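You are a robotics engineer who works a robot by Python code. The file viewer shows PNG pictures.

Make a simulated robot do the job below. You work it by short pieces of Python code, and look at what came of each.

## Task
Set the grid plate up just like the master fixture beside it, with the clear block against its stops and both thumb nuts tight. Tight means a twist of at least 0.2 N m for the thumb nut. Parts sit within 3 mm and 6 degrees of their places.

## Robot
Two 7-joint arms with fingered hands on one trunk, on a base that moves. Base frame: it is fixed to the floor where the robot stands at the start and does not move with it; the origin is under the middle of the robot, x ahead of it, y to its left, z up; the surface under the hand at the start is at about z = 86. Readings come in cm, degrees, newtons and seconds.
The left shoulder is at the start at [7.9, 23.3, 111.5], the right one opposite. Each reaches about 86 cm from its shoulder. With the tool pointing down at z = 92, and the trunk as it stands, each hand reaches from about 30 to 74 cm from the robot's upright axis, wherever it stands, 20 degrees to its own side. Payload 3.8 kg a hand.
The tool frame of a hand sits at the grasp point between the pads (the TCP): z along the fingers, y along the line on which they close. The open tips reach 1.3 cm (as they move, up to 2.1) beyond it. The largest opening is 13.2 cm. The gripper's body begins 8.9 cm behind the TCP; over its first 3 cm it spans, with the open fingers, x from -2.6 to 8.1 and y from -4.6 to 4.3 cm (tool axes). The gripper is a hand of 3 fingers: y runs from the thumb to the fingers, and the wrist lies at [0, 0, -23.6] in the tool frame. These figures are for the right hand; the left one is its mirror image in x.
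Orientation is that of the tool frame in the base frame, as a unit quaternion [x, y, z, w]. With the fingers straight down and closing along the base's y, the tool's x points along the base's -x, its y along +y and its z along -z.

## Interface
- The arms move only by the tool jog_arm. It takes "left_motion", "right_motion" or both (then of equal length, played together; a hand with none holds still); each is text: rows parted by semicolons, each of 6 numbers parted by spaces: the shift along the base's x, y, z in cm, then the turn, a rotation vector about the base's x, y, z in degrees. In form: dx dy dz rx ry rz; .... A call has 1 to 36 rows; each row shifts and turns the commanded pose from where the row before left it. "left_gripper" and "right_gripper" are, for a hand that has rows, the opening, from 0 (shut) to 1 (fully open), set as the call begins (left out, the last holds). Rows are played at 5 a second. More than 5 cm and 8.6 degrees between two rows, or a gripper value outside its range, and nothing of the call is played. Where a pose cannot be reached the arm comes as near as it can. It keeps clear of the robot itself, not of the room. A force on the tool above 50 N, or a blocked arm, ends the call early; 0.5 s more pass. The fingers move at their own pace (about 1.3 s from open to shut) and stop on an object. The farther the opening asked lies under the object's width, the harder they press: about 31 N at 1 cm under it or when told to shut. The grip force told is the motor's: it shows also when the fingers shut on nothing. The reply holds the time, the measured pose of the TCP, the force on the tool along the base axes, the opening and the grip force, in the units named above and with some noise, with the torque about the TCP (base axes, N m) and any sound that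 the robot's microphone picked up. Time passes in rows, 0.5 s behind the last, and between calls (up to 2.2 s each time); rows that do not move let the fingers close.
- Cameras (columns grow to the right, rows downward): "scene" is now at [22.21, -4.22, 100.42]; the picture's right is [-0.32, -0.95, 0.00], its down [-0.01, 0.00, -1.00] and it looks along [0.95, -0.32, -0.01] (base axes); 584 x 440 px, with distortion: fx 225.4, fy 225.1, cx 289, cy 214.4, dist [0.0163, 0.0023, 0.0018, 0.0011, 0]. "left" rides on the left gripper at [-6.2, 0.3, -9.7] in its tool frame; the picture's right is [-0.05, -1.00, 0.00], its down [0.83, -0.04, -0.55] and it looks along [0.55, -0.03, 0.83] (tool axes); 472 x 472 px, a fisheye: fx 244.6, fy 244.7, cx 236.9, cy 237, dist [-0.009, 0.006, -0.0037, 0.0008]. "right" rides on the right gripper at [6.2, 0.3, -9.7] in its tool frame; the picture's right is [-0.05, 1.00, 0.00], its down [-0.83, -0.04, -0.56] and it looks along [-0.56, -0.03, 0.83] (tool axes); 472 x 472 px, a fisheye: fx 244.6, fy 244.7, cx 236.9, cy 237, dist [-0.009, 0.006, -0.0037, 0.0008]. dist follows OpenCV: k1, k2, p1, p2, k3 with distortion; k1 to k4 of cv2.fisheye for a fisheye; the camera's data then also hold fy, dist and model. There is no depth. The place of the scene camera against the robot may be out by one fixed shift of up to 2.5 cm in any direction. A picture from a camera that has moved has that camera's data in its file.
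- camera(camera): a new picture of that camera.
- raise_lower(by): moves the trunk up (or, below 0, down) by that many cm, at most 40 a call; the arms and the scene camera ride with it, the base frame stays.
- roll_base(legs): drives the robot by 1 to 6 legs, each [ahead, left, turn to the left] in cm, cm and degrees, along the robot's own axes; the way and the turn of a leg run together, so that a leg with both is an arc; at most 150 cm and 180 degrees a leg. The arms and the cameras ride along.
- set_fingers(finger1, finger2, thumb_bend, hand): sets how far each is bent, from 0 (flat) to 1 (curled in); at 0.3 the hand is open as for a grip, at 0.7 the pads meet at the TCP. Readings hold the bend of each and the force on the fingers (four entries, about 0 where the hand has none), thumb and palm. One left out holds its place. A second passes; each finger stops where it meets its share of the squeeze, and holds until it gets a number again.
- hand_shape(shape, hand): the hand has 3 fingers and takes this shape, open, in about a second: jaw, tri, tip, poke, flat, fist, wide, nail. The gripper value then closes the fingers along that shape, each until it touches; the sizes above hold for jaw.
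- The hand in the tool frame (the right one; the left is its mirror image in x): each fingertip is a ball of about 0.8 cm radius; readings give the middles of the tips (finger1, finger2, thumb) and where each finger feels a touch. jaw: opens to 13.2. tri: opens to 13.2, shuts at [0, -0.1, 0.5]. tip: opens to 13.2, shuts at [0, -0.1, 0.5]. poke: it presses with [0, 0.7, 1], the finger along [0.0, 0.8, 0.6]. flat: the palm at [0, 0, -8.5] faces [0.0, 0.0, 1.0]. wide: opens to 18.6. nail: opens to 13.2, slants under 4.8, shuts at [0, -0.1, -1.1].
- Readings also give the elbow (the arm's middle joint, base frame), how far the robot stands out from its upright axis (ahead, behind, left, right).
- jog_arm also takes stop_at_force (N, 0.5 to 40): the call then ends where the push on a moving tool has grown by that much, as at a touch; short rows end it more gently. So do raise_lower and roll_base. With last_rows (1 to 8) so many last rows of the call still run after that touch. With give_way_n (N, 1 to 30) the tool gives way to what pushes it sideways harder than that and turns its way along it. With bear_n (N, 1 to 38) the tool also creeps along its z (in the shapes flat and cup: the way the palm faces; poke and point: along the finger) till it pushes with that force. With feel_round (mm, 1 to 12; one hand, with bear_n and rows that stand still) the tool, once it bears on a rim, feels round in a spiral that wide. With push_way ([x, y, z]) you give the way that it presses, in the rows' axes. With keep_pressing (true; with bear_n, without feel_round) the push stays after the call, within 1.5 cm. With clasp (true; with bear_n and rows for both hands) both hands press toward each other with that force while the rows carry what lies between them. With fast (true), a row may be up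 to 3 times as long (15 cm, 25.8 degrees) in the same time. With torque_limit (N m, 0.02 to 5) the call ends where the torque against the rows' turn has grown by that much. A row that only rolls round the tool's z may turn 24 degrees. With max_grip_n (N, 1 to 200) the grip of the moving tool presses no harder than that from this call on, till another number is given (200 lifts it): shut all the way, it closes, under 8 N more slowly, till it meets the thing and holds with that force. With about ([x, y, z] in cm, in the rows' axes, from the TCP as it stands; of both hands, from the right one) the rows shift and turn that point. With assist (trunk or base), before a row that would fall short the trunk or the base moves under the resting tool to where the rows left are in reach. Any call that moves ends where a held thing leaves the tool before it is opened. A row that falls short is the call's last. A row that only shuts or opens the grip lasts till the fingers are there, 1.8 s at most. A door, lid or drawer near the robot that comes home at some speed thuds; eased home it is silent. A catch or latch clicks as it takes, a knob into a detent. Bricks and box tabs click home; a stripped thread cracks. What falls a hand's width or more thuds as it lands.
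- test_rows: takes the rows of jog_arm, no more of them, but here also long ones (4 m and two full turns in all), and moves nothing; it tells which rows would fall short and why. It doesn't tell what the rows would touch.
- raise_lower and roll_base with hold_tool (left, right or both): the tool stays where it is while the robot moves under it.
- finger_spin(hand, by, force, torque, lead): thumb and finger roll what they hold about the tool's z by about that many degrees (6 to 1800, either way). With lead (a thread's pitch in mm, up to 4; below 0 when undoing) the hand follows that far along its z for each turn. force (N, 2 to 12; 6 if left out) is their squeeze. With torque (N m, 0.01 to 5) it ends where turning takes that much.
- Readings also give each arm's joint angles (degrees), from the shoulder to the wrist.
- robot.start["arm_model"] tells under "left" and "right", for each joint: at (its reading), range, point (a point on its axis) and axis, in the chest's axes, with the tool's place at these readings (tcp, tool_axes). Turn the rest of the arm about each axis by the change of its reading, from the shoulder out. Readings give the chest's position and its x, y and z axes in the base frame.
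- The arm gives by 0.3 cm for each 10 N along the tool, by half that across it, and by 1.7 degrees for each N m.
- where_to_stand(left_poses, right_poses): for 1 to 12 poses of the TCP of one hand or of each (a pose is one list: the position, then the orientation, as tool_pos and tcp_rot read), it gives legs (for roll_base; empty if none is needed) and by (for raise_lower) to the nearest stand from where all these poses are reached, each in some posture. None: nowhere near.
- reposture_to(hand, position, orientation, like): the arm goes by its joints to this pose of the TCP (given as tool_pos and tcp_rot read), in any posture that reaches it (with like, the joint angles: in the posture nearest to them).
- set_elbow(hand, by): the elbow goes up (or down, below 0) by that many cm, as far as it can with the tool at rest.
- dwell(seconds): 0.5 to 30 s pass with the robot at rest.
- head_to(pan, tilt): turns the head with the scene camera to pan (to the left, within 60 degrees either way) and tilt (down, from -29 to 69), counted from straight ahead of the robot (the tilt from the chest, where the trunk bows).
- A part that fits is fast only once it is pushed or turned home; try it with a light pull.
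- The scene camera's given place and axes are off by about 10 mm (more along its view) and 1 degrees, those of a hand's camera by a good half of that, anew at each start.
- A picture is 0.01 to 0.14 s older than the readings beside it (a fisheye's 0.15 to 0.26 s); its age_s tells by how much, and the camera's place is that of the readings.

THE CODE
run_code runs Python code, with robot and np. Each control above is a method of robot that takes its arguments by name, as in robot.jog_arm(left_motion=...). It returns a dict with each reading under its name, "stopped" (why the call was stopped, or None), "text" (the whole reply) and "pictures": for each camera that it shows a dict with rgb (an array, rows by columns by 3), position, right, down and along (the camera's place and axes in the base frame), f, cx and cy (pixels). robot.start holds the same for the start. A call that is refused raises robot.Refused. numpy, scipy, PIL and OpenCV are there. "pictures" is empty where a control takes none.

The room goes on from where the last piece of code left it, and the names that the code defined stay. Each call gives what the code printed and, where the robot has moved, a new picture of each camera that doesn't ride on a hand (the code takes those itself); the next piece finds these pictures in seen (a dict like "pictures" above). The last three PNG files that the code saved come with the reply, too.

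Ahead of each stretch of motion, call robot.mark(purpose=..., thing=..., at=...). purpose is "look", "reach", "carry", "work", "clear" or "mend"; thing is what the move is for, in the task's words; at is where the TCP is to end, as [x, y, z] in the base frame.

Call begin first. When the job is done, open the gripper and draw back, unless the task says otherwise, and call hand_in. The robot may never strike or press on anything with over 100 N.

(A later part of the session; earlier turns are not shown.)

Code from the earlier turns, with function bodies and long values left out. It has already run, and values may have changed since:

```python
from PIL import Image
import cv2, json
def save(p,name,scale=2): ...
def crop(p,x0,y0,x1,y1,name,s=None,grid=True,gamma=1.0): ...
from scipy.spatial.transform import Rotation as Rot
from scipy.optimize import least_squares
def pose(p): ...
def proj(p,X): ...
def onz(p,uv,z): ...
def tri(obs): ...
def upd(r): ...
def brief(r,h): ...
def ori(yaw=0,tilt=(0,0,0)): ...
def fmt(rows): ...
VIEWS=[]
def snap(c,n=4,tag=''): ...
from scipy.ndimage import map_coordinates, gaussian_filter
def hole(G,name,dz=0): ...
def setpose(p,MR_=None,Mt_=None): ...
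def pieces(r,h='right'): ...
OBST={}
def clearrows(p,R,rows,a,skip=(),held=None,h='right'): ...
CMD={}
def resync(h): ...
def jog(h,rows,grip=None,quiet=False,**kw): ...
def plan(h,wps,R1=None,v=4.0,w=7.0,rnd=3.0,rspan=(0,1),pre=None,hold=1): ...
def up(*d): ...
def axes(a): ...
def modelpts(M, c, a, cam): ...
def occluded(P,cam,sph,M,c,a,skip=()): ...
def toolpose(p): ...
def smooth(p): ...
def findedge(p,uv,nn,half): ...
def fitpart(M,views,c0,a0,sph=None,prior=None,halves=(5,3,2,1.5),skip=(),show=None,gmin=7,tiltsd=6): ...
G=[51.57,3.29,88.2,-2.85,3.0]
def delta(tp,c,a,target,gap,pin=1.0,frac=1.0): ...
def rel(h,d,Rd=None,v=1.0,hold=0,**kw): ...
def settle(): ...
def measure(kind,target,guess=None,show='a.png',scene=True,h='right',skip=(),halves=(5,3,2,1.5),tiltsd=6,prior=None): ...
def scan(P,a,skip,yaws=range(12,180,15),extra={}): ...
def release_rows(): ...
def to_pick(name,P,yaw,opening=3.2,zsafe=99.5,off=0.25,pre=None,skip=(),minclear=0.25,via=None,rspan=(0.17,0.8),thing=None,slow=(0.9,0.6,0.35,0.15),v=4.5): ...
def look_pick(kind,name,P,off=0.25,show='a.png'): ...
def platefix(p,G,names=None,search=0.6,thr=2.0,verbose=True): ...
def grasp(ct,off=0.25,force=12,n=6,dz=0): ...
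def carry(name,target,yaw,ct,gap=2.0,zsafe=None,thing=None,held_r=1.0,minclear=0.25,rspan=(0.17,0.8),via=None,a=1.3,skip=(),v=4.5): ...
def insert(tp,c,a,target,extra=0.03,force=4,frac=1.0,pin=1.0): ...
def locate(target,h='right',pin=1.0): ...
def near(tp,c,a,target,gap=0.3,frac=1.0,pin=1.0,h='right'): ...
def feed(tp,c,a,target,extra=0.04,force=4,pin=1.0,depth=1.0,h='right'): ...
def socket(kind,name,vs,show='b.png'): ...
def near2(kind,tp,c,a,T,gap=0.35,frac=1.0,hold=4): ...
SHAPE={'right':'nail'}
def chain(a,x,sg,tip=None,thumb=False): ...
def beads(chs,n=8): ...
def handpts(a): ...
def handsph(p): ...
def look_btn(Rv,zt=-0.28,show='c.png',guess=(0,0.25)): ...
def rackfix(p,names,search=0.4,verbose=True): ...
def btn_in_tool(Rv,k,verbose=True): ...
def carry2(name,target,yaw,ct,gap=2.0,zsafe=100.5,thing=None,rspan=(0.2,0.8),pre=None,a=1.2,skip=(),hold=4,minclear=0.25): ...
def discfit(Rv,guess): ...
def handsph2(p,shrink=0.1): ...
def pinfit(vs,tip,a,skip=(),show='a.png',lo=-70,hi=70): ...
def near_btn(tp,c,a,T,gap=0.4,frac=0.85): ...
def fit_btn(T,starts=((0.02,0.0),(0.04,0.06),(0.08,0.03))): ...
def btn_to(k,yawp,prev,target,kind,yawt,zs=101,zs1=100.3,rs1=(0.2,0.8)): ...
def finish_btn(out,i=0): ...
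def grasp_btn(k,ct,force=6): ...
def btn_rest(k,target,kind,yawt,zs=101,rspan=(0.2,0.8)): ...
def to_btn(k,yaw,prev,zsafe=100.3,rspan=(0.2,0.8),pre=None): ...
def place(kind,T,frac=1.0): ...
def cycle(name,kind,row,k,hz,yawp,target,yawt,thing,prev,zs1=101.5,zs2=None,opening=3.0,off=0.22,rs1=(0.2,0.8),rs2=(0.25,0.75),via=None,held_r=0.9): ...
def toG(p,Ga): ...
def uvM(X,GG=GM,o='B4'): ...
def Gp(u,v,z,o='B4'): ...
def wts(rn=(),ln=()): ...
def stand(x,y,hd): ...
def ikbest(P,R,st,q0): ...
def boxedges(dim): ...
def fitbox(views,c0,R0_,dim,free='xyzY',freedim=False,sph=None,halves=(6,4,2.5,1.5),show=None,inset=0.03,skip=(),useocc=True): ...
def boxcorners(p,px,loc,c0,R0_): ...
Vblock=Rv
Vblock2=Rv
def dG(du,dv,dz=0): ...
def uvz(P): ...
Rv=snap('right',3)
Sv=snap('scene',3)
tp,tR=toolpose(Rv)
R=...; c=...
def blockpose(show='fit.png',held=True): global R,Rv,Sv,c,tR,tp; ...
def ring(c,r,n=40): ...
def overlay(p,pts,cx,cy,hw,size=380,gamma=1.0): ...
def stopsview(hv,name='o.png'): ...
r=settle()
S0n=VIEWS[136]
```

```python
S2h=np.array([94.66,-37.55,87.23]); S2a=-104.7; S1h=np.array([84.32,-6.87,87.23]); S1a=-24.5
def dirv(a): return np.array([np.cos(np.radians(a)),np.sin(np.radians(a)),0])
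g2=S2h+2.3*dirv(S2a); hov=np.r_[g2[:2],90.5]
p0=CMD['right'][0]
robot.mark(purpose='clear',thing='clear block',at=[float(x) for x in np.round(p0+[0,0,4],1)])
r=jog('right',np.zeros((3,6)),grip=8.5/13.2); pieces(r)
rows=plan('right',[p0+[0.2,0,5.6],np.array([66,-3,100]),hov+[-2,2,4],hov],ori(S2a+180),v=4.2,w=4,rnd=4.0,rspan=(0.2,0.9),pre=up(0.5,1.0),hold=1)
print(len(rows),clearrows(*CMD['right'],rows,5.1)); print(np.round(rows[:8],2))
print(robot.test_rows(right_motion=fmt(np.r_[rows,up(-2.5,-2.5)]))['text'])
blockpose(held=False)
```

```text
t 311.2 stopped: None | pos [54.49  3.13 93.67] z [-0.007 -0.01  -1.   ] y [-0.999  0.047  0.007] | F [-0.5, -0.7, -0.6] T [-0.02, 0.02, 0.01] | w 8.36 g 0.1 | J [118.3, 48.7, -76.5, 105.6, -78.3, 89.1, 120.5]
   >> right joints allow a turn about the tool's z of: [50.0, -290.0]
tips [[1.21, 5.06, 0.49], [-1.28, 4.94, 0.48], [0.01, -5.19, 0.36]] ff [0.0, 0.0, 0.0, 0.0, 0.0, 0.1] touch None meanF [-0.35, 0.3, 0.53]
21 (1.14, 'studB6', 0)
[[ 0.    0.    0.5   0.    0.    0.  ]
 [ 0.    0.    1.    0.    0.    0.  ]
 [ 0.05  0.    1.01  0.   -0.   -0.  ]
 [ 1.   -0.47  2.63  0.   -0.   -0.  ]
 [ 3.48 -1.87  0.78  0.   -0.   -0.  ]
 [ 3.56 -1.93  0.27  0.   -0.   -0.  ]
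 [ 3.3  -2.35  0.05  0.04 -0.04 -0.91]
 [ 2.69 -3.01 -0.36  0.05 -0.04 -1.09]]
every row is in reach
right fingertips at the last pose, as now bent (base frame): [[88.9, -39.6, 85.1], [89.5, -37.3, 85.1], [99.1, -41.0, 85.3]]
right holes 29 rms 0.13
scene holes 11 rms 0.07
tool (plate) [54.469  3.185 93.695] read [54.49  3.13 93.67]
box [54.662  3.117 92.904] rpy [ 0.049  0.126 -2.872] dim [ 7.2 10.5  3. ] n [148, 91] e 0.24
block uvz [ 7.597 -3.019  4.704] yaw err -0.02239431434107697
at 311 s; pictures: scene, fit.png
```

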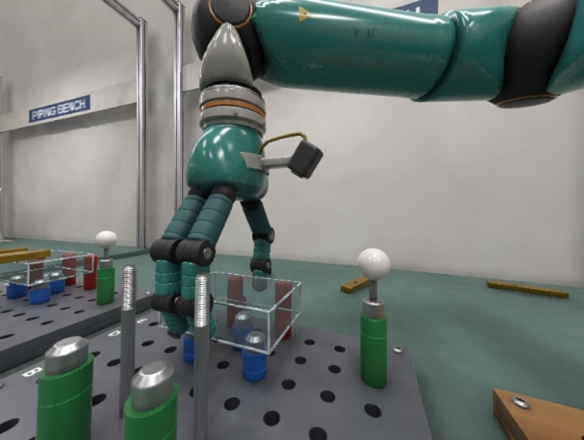

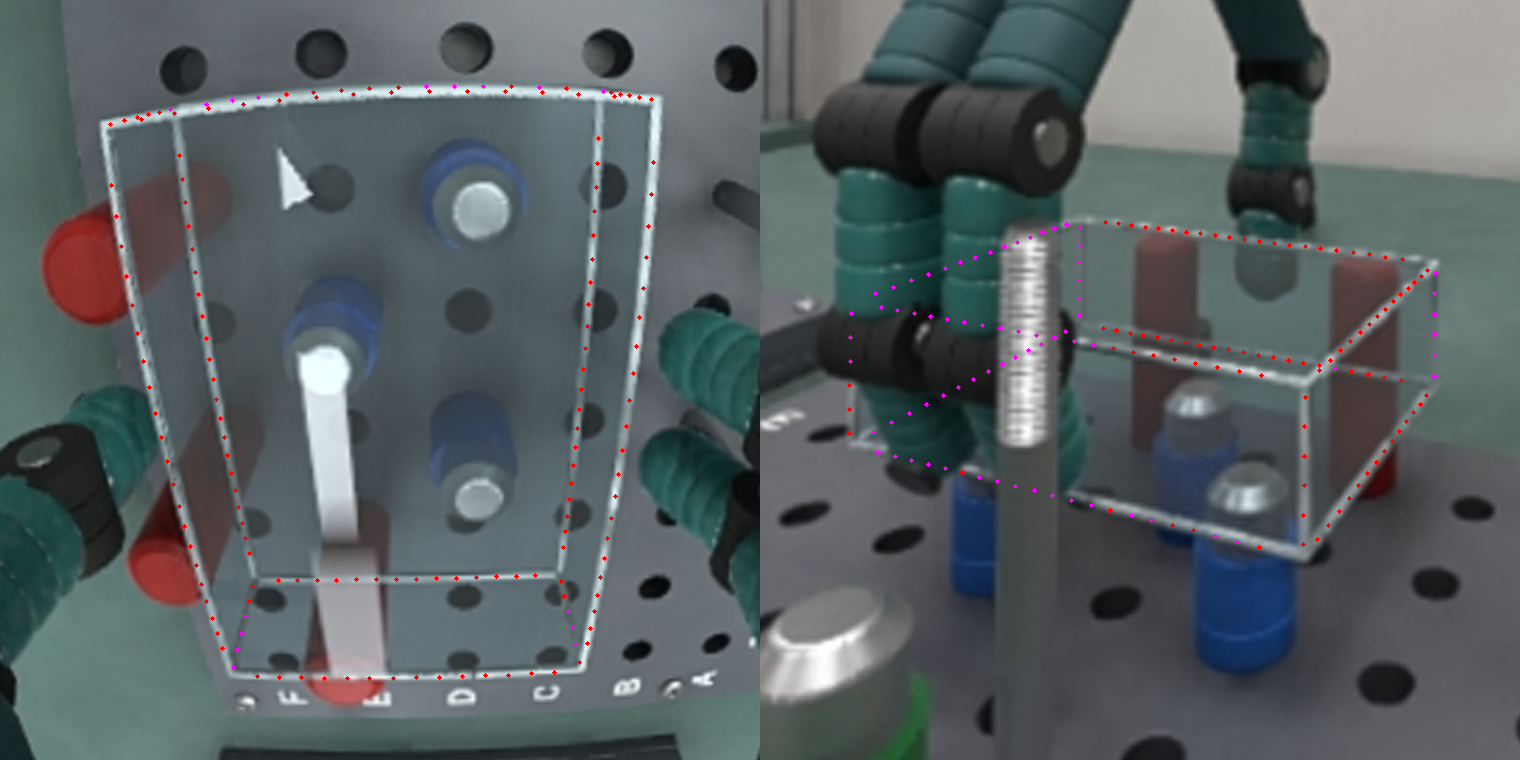

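```python
cBlock,RBlock=c,R; Vblock3=(Rv,Sv)
robot.mark(purpose='reach',thing='strap clamp for B4',at=[float(x) for x in np.round(np.r_[g2[:2],85.75],1)])
rows=plan('right',[p0+[0.2,0,6.4],np.array([66,-3,100.3]),hov+[-2,2,4],hov],ori(S2a+180),v=4.2,w=4,rnd=3.0,rspan=(0.2,0.9),pre=up(0.5,1.2),hold=0)
print(len(rows),clearrows(*CMD['right'],rows,5.1)); print(np.round(rows[:6],2))
r=jog('right',rows)
r=upd(robot.hand_shape(shape='nail',hand='right')); SHAPE['right']='nail'; brief(r,'right'); pieces(r)
Rv=snap('right',3); Sv=snap('scene',3); setpose(Rv); platefix(Sv,G); save(Rv,'r.png',2)
```

```text
20 (1.14, 'studB6', 0)
[[ 0.    0.    0.5   0.    0.    0.  ]
 [ 0.    0.    1.2   0.    0.    0.  ]
 [ 0.04  0.    1.03  0.   -0.   -0.  ]
 [ 0.61 -0.27  2.92  0.   -0.   -0.  ]
 [ 3.44 -1.84  0.87  0.   -0.   -0.  ]
 [ 3.61 -1.95  0.11  0.   -0.   -0.  ]]
t 316.3 stopped: None | pos [ 93.9  -39.59  90.78] z [-0.001  0.002 -1.   ] y [-0.969  0.247  0.002] | F [-0.5, -0.4, 0.0] T [-0.03, 0.02, -0.03] | w 8.36 g 0.1 | J [95.5, 87.8, -77.0, 51.0, -76.8, 87.7, 34.8]
   >> right joints allow a turn about the tool's z of: [130.0, -200.0]
t 317.2 stopped: None | pos [ 93.89 -39.57  90.79] z [-0.001  0.002 -1.   ] y [-0.969  0.247  0.002] | F [0.0, 0.2, 0.2] T [-0.01, -0.02, 0.01] | w 13.18 g 0.1 | J [95.5, 87.8, -77.0, 51.0, -76.8, 87.7, 34.9]
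tips [[1.17, 7.37, 0.52], [-1.18, 7.44, 0.49], [-0.02, -7.3, 0.51]] ff [0.1, 0.0, 0.1, 0.0, 0.0, 0.1] touch None meanF None
scene holes 10 rms 0.04
at 317 s; pictures: scene, r.png
```

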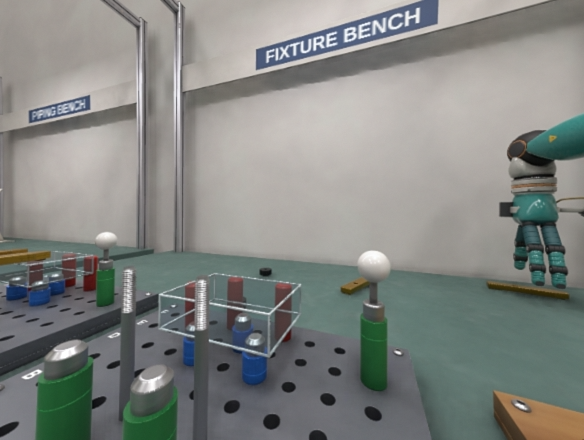

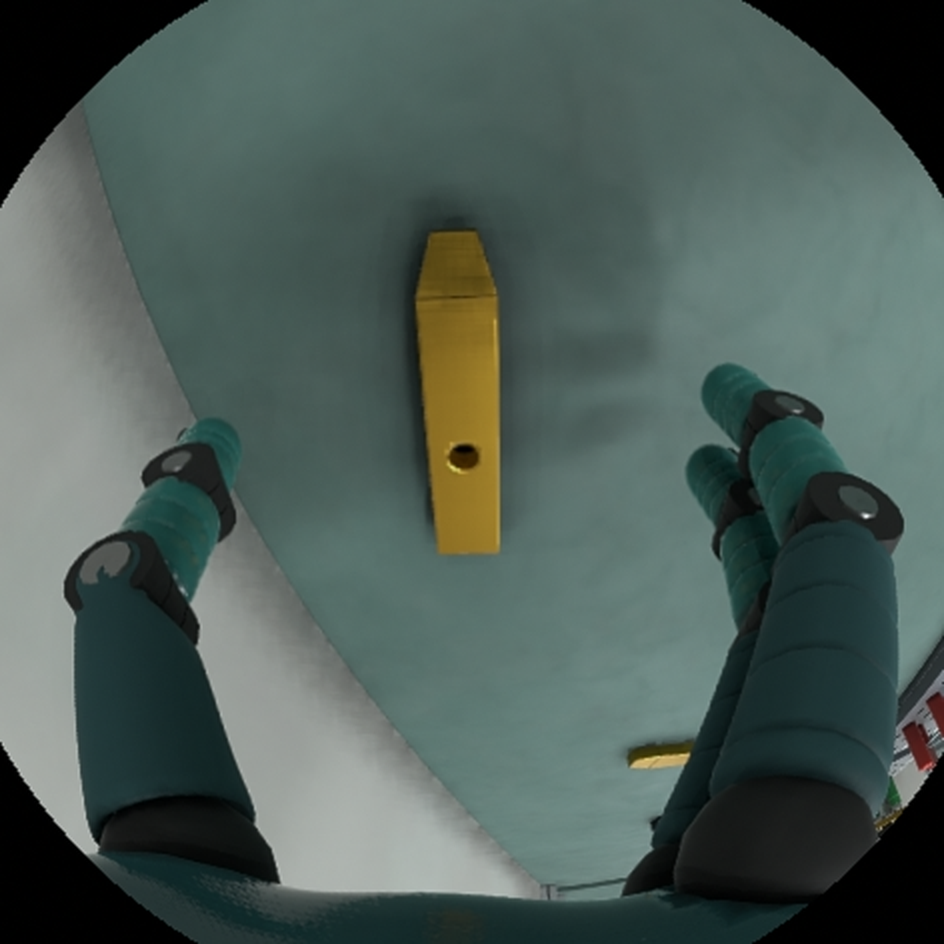

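```python
SD=dict(w=2.2,tail=4.0,tap=5.0,nose=7.0,wn=1.2,rh=0.45)
def strapmodel(D):
    w=D['w']/2; wn=D['wn']/2
    C=np.array([(-D['tail'],-w),(D['tap'],-w),(D['nose'],-wn),(D['nose'],wn),(D['tap'],w),(-D['tail'],w)])
    ns=[30,7,6,7,30,9]; P=[];N=[];K_=[]
    for i in range(6):
        a,b=C[i],C[(i+1)%6]; t=(b-a)/np.linalg.norm(b-a)
        for s in np.linspace(0.5/ns[i]+0.04,1-0.5/ns[i]-0.04,ns[i]): P.append([*(a+(b-a)*s),0]); N.append([t[1],-t[0],0]); K_.append(i)
    for a in np.linspace(0,2*np.pi,24,endpoint=False):
        P.append([D['rh']*np.cos(a),D['rh']*np.sin(a),0]); N.append([-np.cos(a),-np.sin(a),0]); K_.append(6)
    return np.array(P),np.array(N),np.array(K_)
def fitstrap(views,c0,R0_,free='xyzY',dims=(),sph=None,halves=(7,4,2.5,1.5),show=None,usehole=True,occ=(),verbose=True):
    idx=[i for i,k in enumerate('xyzXPY') if k in free]
    def model(x):
        v=np.zeros(6); v[idx]=x[:len(idx)]; D=dict(SD)
        for j,k in enumerate(dims): D[k]+=x[len(idx)+j]
        P,N,K_=strapmodel(D); R=Rot.from_rotvec(v[3:],degrees=True)*R0_
        return R.apply(P)+c0+v[:3],R.apply(N),K_,c0+v[:3],R,D
    x=np.zeros(len(idx)+len(dims))
    for half in halves:
        P,N,K_,c,R,D=model(x); obs=[]
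        for p in views:
            cam=pose(p)[1]; uv=proj(p,P); Tn=np.cross(N,R.apply([0,0,1.])); t=proj(p,P+0.01*Tn)-uv; t/=np.linalg.norm(t,axis=1)[:,None]; nn=np.c_[-t[:,1],t[:,0]]
            nn*=np.sign(((proj(p,P+0.01*N)-uv)*nn).sum(1))[:,None]
            ok=~occluded(P,cam,sph,dict(seg=[]),c,np.array([0,0,1.]),[n for n in OBST if n not in occ])
            if not usehole: ok&=K_!=6
            hh=half if p['cam']!='scene' else max(1.3,half*0.5)
            s=np.arange(-hh-1,hh+1.01,0.1); Qq=uv[:,None]+nn[:,None]*s[None,:,None]; f_=p['fl']; img=f_[...,0]-0.5*f_[...,2]
            v=map_coordinates(img,[Qq[...,1],Qq[...,0]],order=3,mode='nearest')
            g=v[:,:-20]-v[:,20:]; ss=s[10:-10]
            k=(np.maximum(g,0)*np.exp(-0.5*(ss/(hh*1.0))**2)).argmax(1)
            for it in range(8):
                i=np.arange(len(k)); kp=np.minimum(k+1,len(ss)-1); km=np.maximum(k-1,0); k=np.where(g[i,kp]>g[i,k],kp,np.where(g[i,km]>g[i,k],km,k))
            H,W=img.shape; ok&=(g[np.arange(len(k)),k]>15)&(k>0)&(k<len(ss)-1)&(uv[:,0]>3)&(uv[:,0]<W-4)&(uv[:,1]>3)&(uv[:,1]<H-4)
            obs.append((p,ok,uv+nn*ss[k][:,None],nn))
        f=lambda x: np.r_[np.concatenate([((proj(p,model(x)[0])-e)*nn).sum(1)[ok]/0.35 for p,ok,e,nn in obs]),x/3]
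        s=least_squares(f,x,loss='cauchy',f_scale=1.5 if half<3 else 5); x=s.x
    P,N,K_,c,R,D=model(x)
    if show:
        ims=[]
        for p,ok,e,nn in obs:
            uv=proj(p,P); m=(uv.min(0)+uv.max(0))/2; hw=int((uv.max(0)-uv.min(0)).max()/2*1.15+4); x0,y0=int(m[0]-hw),int(m[1]-hw); S=1000 if len(obs)==1 else 760; sc=S/(2*hw)
            A=np.array([[sc,0,(-x0+0.5)*sc-0.5],[0,sc,(-y0+0.5)*sc-0.5]]); im=cv2.warpAffine(p['rgb'],A,(S,S),flags=cv2.INTER_CUBIC)
            for q,o in zip(uv,ok): cv2.circle(im,tuple(int(round(z)) for z in A@[*q,1]),2,(255,0,0) if o else (0,0,255),-1)
            ims.append(im)
        Image.fromarray(np.concatenate(ims,1)).save(show)
    if verbose: print('strap',c,'rpy',R.as_euler('xyz',degrees=True),{k:round(float(D[k]),3) for k in dims},'n',[int(o[1].sum()) for o in obs],'e %.2f'%(np.median(np.abs(s.fun))*0.35))
    return c,R,D
Rz=lambda a: Rot.from_euler('z',a,degrees=True)
print(onz(Rv,np.array([(463,457),(438,553),(500,553),(416,297),(497,296),(429,232),(476,231)])/2-0.25,87.23))
c0=onz(Rv,np.array([(463,457)])/2-0.25,87.23)[0]
c,R,D=fitstrap([Rv],c0,Rz(S2a),free='xyY',dims=('w','tail','tap','nose','wn','rh'),show='fit.png')
c,R,D=fitstrap([Rv,Vblock2,Vblock],c,R,free='xyzY',dims=('w','tail','tap','nose','wn','rh'))
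c,R,D=fitstrap([Rv],c,R,free='xyzY',dims=('wn','rh'))
```

```text
[[ 94.68  -37.397  87.23 ]
 [ 96.718 -33.763  87.23 ]
 [ 94.574 -33.158  87.23 ]
 [ 94.446 -42.554  87.23 ]
 [ 92.379 -41.97   87.23 ]
 [ 93.581 -44.135  87.23 ]
 [ 92.429 -43.814  87.23 ]]
strap [ 94.659 -37.4    87.23 ] rpy [   0.       0.    -104.231] {'w': 2.197, 'tail': 4.07, 'tap': 5.039, 'nose': 6.782, 'wn': 1.183, 'rh': 0.46} n [113] e 0.09
strap [ 94.661 -37.4    87.223] rpy [   0.       0.    -104.272] {'w': 2.213, 'tail': 4.125, 'tap': 5.02, 'nose': 6.778, 'wn': 1.2, 'rh': 0.46} n [113, 83, 12] e 0.16
strap [ 94.648 -37.432  87.3  ] rpy [   0.      0.   -104.23] {'wn': 1.006, 'rh': 0.458} n [107] e 0.14
at 317 s; pictures: fit.png
```

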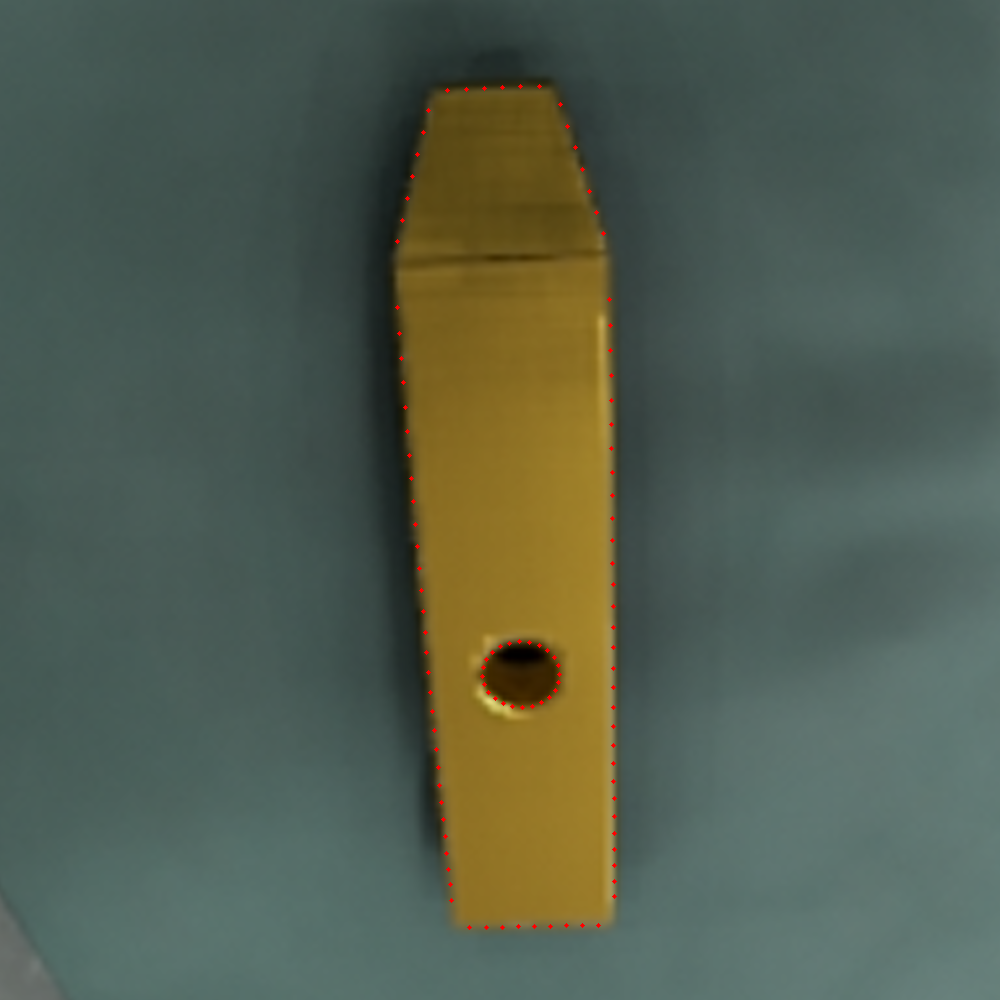

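```python
SD.update(w=2.2,tail=4.08,tap=5.03,nose=6.78,wn=1.19,rh=0.46)
c,R,D=fitstrap([Rv],c,R,free='xyzY'); cS,RS=c,R
GU=2.2
resync('right'); p0=CMD['right'][0]
yaw=R.as_euler('xyz',degrees=True)[2]+180; g=c+R.apply([GU,0,0]); tgt=np.r_[g[:2],c[2]-1.40+0.55]
d=tgt-p0; rv=(ori(yaw)*CMD['right'][1].inv()).as_rotvec(degrees=True); print(d,rv)
fz=np.array([0.04,0.08,0.1,0.12,0.14,0.17,0.17,0.12,0.06]); fx=np.array([0.3,0.4,0.3,0,0,0,0,0,0])
rows=np.r_[np.c_[fx*d[0],fx*d[1],fz*d[2],np.outer(fx,rv)],np.zeros((3,6))]
r=jog('right',rows,grip=3.5/13.2,stop_at_force=5); pieces(r)
def strappose(c0,R0_,free='xyzY',plate=False,scene=False,**kw):
    global Rv,Sv,tp,tR
    Rv=snap('right',3); setpose(Rv); V=[Rv]
    if plate: platefix(Rv,G)
    if scene: Sv=snap('scene',3); platefix(Sv,G); V.append(Sv)
    tp,tR=toolpose(Rv)
    c,R,D=fitstrap(V,c0,R0_,free=free,sph=handsph(Rv),show='fit.png',**kw)
    print('tool',tp,'hole in tool',tR.inv().apply(c-tp),'axis in tool',(tR.inv()*R).as_matrix()[:,0],'up',(tR.inv()*R).as_matrix()[:,2]); return c,R
c,R=strappose(cS,RS)
```

```text
strap [ 94.66  -37.399  87.221] rpy [   0.       0.    -104.235] {} n [113] e 0.10
[ 0.229  0.039 -4.419] [-0.09  -0.07   0.056]
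t 320.0 stopped: None | pos [ 94.23 -39.77  86.27] z [ 0.003 -0.008 -1.   ] y [-0.969  0.247 -0.005] | F [-0.6, -0.4, -0.1] T [0.0, 0.03, 0.0] | w 3.38 g 0.1 | J [90.4, 85.8, -77.3, 50.3, -75.7, 82.3, 34.5]
   >> right joints allow a turn about the tool's z of: [140.0, -200.0]
tips [[1.25, 2.46, -1.11], [-1.18, 2.54, -1.04], [0.02, -2.76, -1.15]] ff [0.0, 0.0, 0.0, 0.0, 0.0, 0.0] touch None meanF [0.13, 0.29, 0.11]
strap [ 94.683 -37.452  87.201] rpy [   0.       0.    -104.246] {} n [113] e 0.10
tool [ 94.23 -39.77  86.27] hole in tool [-2.352  0.129 -0.947] axis in tool [ 1.    -0.001  0.006] up [ 0.006 -0.005 -1.   ]
at 320 s; pictures: scene, fit.png
```

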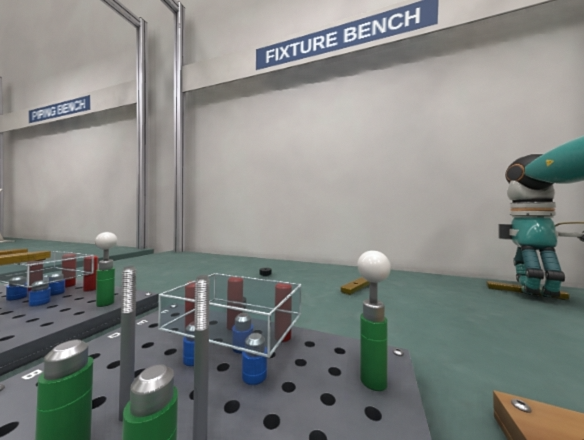

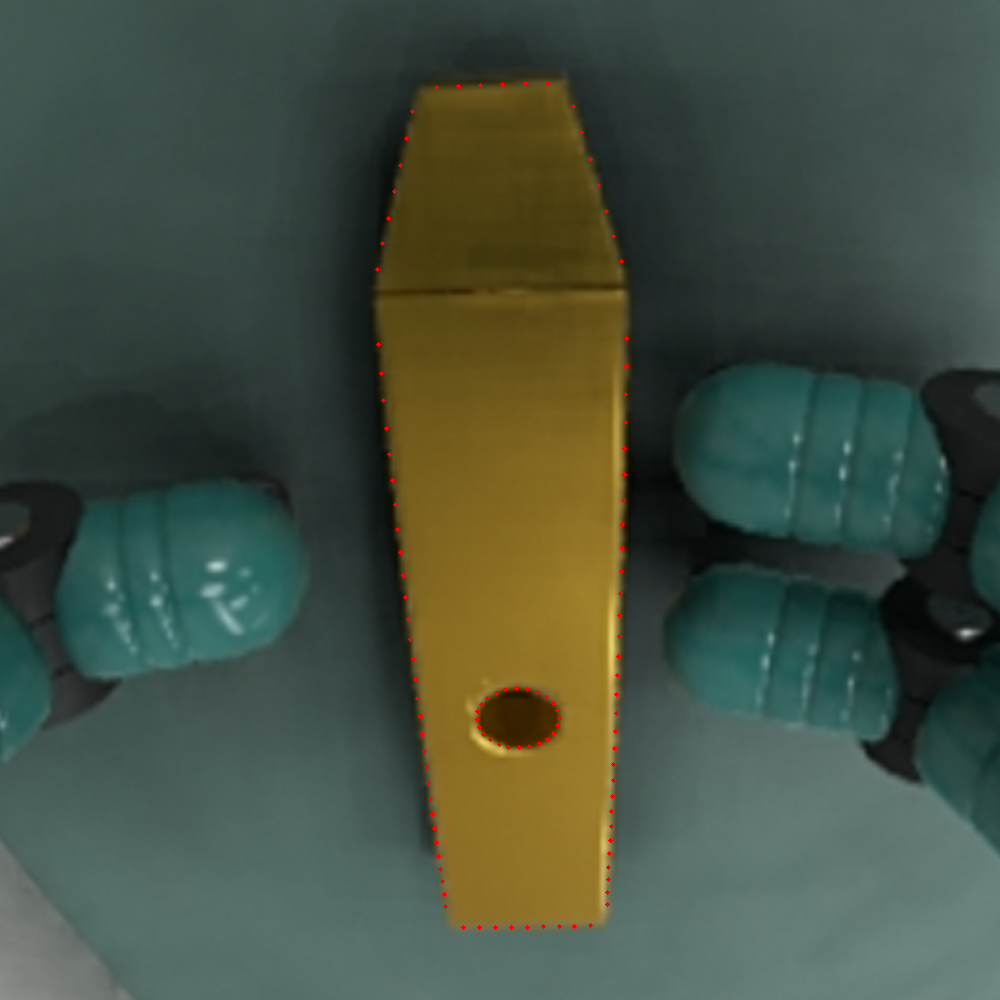

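```python
h=tR.inv().apply(c-tp); d=tR.apply([0,h[1]+0.12,0])+np.array([0,0,-(h[2]+1.40)]); print(d)
rows=[list(d*f)+[0,0,0] for f in (0.4,0.35,0.25)]+up(0,0)
r=jog('right',rows,stop_at_force=3); pieces(r)
if not r['stopped']:
    r=jog('right',np.zeros((7,6)),grip=0,max_grip_n=12); pieces(r)
c,R=strappose(c,R,free='xyzXPY')
```

```text
[-0.241  0.061 -0.454]
t 321.2 stopped: None | pos [ 94.03 -39.65  85.75] z [ 0.003 -0.008 -1.   ] y [-0.969  0.247 -0.005] | F [-1.0, -0.6, -0.1] T [0.0, 0.01, 0.01] | w 3.38 g 0.0 | J [89.8, 86.0, -77.3, 51.0, -75.6, 81.7, 34.9]
   >> right joints allow a turn about the tool's z of: [140.0, -200.0]
tips [[1.25, 2.46, -1.11], [-1.18, 2.54, -1.04], [0.02, -2.76, -1.15]] ff [0.1, 0.0, 0.0, 0.0, 0.0, 0.0] touch None meanF [0.2, -0.18, -0.51]
t 323.6 stopped: None | pos [ 94.03 -39.65  85.73] z [ 0.003 -0.008 -1.   ] y [-0.969  0.247 -0.005] | F [-0.8, 0.0, 0.4] T [-0.01, 0.02, -0.04] | w 1.75 g 12.0 | J [89.8, 85.9, -77.3, 51.0, -75.6, 81.7, 34.8]
   >> right joints allow a turn about the tool's z of: [140.0, -200.0]
tips [[1.17, 1.69, -1.06], [-1.13, 1.56, -1.14], [-0.03, -1.86, -1.18]] ff [4.6, 5.0, 0.1, 0.1, 9.4, 0.0] touch [[1.06, 1.06, -1.18], [-1.16, 1.0, -1.12], [-0.02, -1.11, -1.26]] meanF [-0.36, -0.14, -0.05]
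strap [ 94.74  -37.405  87.11 ] rpy [   0.239    0.094 -103.774] {} n [100] e 0.11
tool [ 94.03 -39.65  85.73] hole in tool [-2.342 -0.141 -1.394] axis in tool [ 1.    -0.009  0.008] up [ 0.008 -0.001 -1.   ]
at 324 s; pictures: scene, fit.png
```

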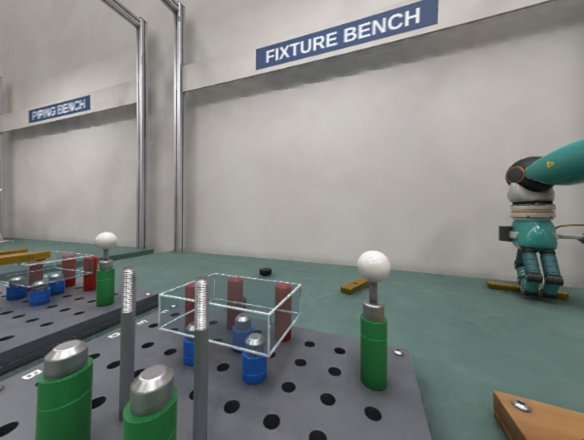

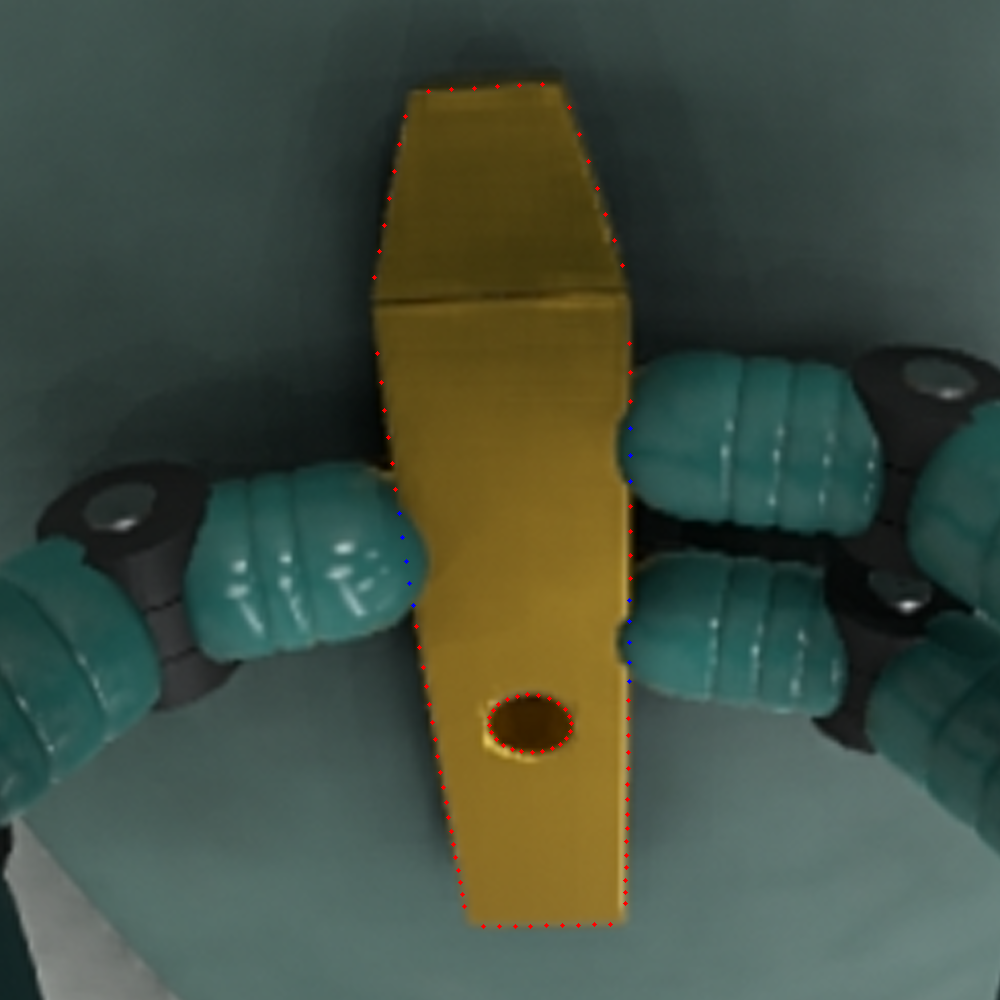

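```python
St=tR.inv().apply(c-tp); SR=tR.inv()*R
RS_T=Rz(G[3])
def straptool(stud,top): 
    TR=RS_T*SR.inv(); return hole(G,stud,0)*[1,1,0]+[0,0,top]-TR.apply(St),TR
def heldS(): return [(St+SR.apply([u,v,-1.25]),0.05) for u in np.linspace(-4.1,6.8,12) for v in (-1.1,0,1.1)]
hov,TR=straptool('B4',97.8+1.25+1.0); print(hov)
resync('right'); p0=CMD['right'][0]
robot.mark(purpose='carry',thing='strap clamp onto stud B4',at=[float(x) for x in np.round(straptool('B4',95.65)[0],1)])
rows=plan('right',[p0+[-0.6,0.6,6.5],np.array([68,-1,100.3]),hov+[3,0,1.2],hov],TR,v=3.8,w=7.5,rnd=5.0,rspan=(0.06,0.9),pre=up(0.3,0.6,0.9),hold=6)
print(len(rows),clearrows(*CMD['right'],rows,1.8,held=heldS())); print(np.round(rows,1))
print(robot.test_rows(right_motion=fmt(rows))['text'])
```

```text
[49.566  6.233 98.675]
30 (0.95, 'studB4/part', 23)
[[ 0.   0.   0.3  0.   0.   0. ]
 [ 0.   0.   0.6  0.   0.   0. ]
 [ 0.   0.   0.9  0.   0.   0. ]
 [-0.1  0.1  0.9 -0.   0.   0. ]
 [-0.5  0.7  2.6 -0.   0.   0. ]
 [-1.9  2.7  1.7 -0.   0.   5.6]
 [-2.   3.1  0.7 -0.   0.   6.4]
 [-2.   3.1  0.6 -0.   0.   6.4]
 [-2.   3.1  0.6 -0.   0.   6.4]
 [-2.   3.1  0.6 -0.   0.   6.4]
 [-2.   3.1  0.6 -0.   0.   6.4]
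 [-2.   3.1  0.6 -0.   0.   6.4]
 [-2.   3.1  0.6 -0.   0.   6.4]
 [-2.   3.1  0.6 -0.   0.   6.4]
 [-2.   3.1  0.6 -0.   0.   6.4]
 [-2.   3.1  0.6 -0.   0.   6.4]
 [-2.3  2.9  0.6 -0.   0.   6.4]
 [-2.9  2.4  0.3 -0.   0.   6.4]
 [-3.3  1.8 -0.  -0.   0.   6.4]
 [-3.4  1.6 -0.1 -0.   0.   6.4]
 [-3.4  1.6 -0.1 -0.   0.   5.9]
 [-3.5  1.3 -0.3 -0.   0.   0. ]
 [-2.1  0.2 -0.7 -0.   0.   0. ]
 [-0.7  0.  -0.3 -0.   0.   0. ]
 [ 0.   0.   0.   0.   0.   0. ]
 [ 0.   0.   0.   0.   0.   0. ]
 [ 0.   0.   0.   0.   0.   0. ]
 [ 0.   0.   0.   0.   0.   0. ]
 [ 0.   0.   0.   0.   0.   0. ]
 [ 0.   0.   0.   0.   0.   0. ]]
every row is in reach
right fingertips at the last pose, as now bent (base frame): [[50.6, 4.5, 99.8], [48.2, 4.7, 99.8], [49.7, 8.1, 99.9]]
at 324 s; pictures: scene
```

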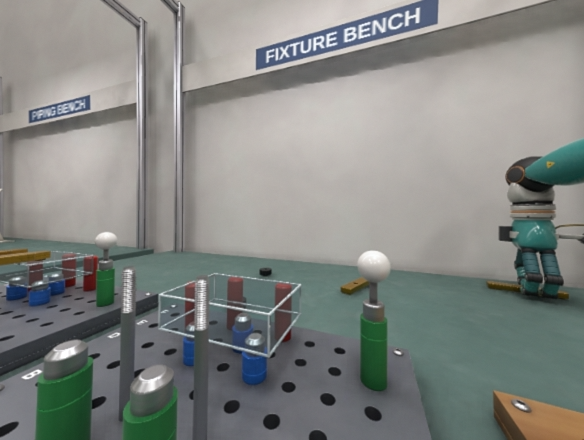

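```python
r=jog('right',rows); pieces(r)
Rv=snap('right',3); setpose(Rv); platefix(Rv,G); tp,tR=toolpose(Rv)
c,R=strappose(tp+tR.apply(St),tR*SR,free='xyzXPY',plate=True,scene=True,halves=(4,2.5,1.5))
print('hole top uvz',uvz(c)); save(Rv,'r.png',2); save(Sv,'s.png',2)
```

```text
t 329.7 stopped: None | pos [49.53  6.1  98.94] z [ 0.002 -0.002 -1.   ] y [-0.064 -0.998  0.002] | F [-0.2, -0.1, -2.2] T [-0.02, -0.02, 0.0] | w 1.66 g 12.0 | J [122.3, 40.5, -70.0, 101.5, -75.6, 95.5, 37.9]
   >> right joints allow a turn about the tool's z of: [140.0, -210.0]
tips [[1.26, 1.51, -1.09], [-1.25, 1.47, -1.15], [-0.03, -1.86, -1.18]] ff [4.6, 4.8, 0.1, 0.1, 9.4, 0.0] touch [[1.24, 0.85, -1.14], [-1.18, 0.9, -1.1], [0.02, -1.43, -1.23]] meanF [-0.1, -0.19, -1.91]
right holes 25 rms 0.14
right holes 25 rms 0.14
scene holes 11 rms 0.07
strap [ 47.236   6.491 100.045] rpy [-12.693  -3.841  -3.617] {} n [91, 19] e 0.25
tool [49.598  6.109 98.906] hole in tool [-2.379 -0.229 -1.143] axis in tool [ 0.998 -0.001 -0.065] up [-0.064 -0.218 -0.974]
hole top uvz [ 0.013 -0.018 11.845]
at 330 s; pictures: scene, fit.png, r.png, s.png
```

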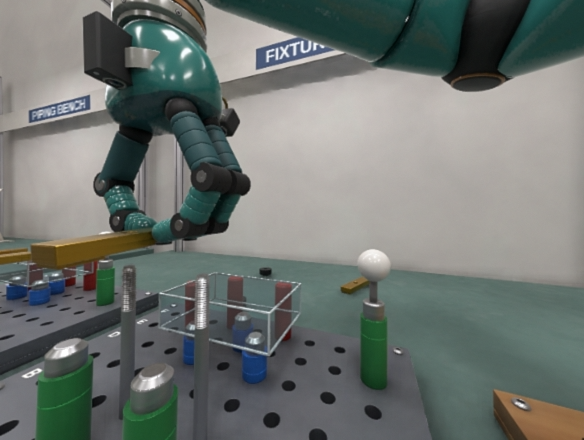

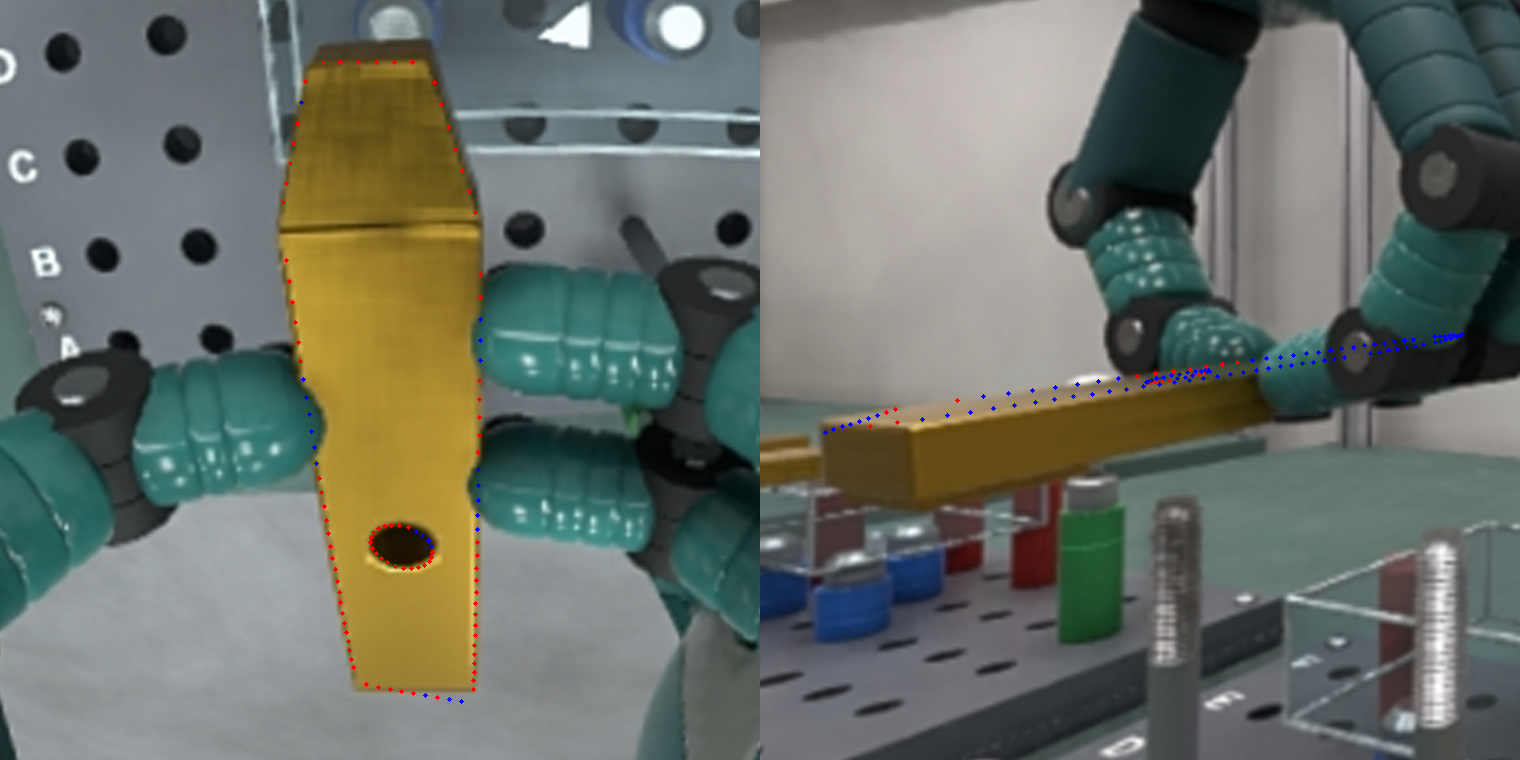

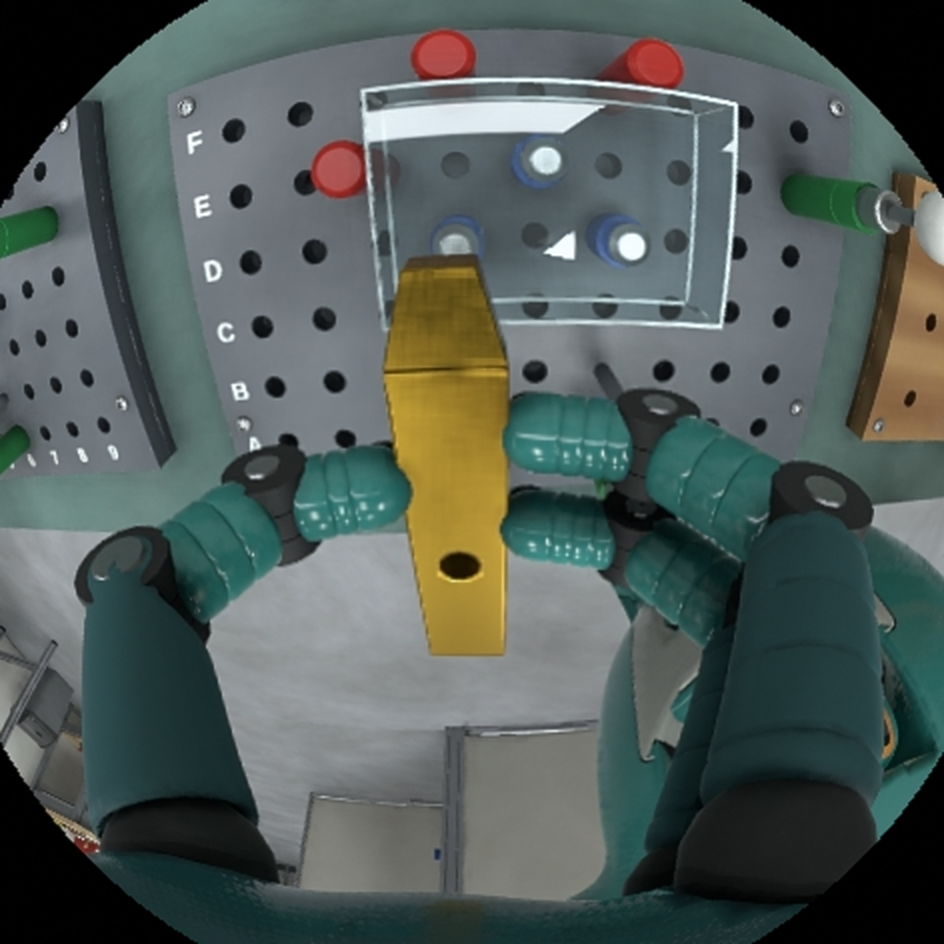

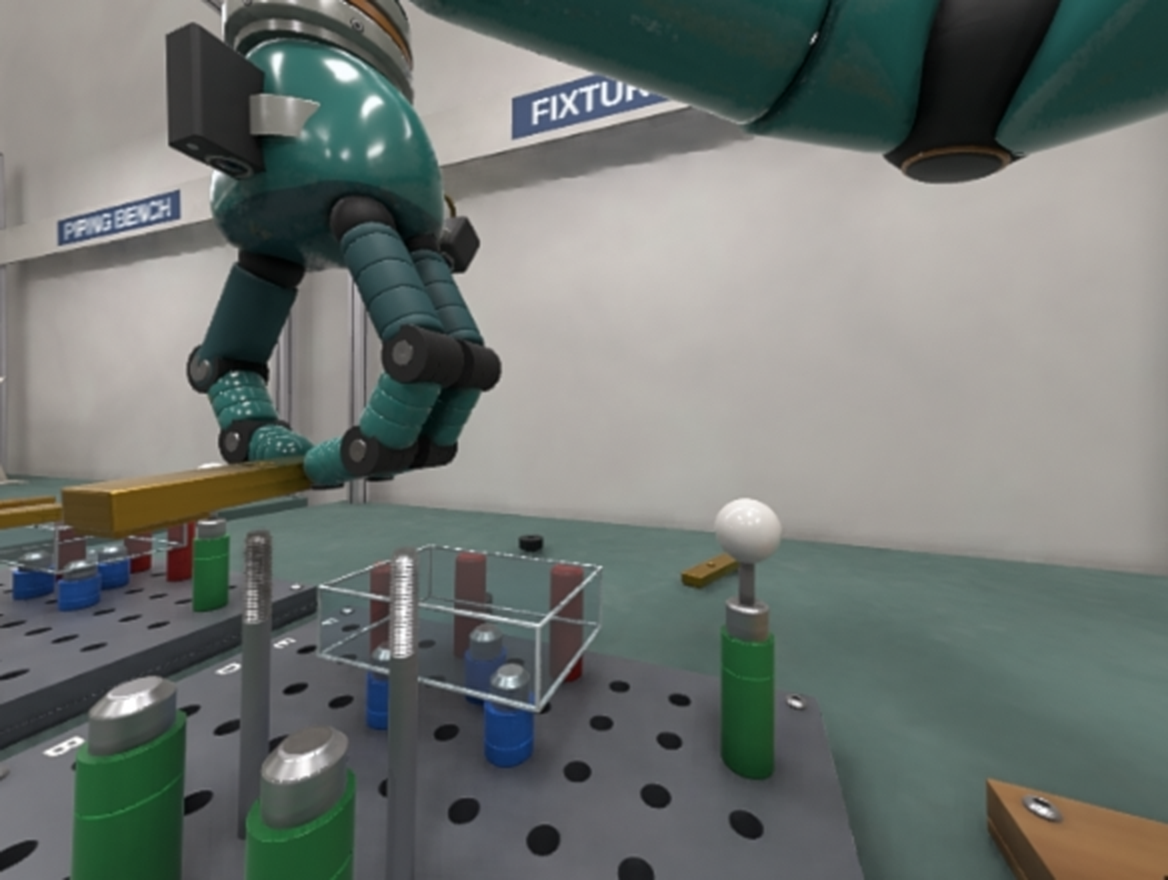

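```python
c1,R1_,D=fitstrap([Rv],c,Rz(-3.6)*Rot.from_euler('y',-4,degrees=True),free='xyzPY',sph=handsph(Rv),halves=(5,3,2,1.5))
c1,R1_,D=fitstrap([Rv],c1,R1_,free='xyzXPY',sph=handsph(Rv),halves=(2,1.5),show='fit.png')
print(uvz(c1))
def strapwire(c,R,th=1.2):
    P,N,K_=strapmodel(SD); return R.apply(np.r_[P,P-[0,0,th]])+c
pts=np.r_[strapwire(c1,R1_),ring(hole(G,'B4',9.6),0.4,16),ring(hole(G,'B6',9.6),0.4,16)]
Image.fromarray(overlay(Sv,pts,115,262,100,1400)[400:1100]).save('o.png')
crop(Sv,20,215,220,300,'c.png',s=7,gamma=0.7)
```

```text
strap [47.058  6.488 99.81 ] rpy [-0.002 -3.975 -3.489] {} n [90] e 0.34
strap [47.074  6.489 99.826] rpy [-2.454 -4.058 -3.53 ] {} n [89] e 0.30
[-0.149 -0.028 11.626]
at 330 s; pictures: fit.png, o.png, c.png
```

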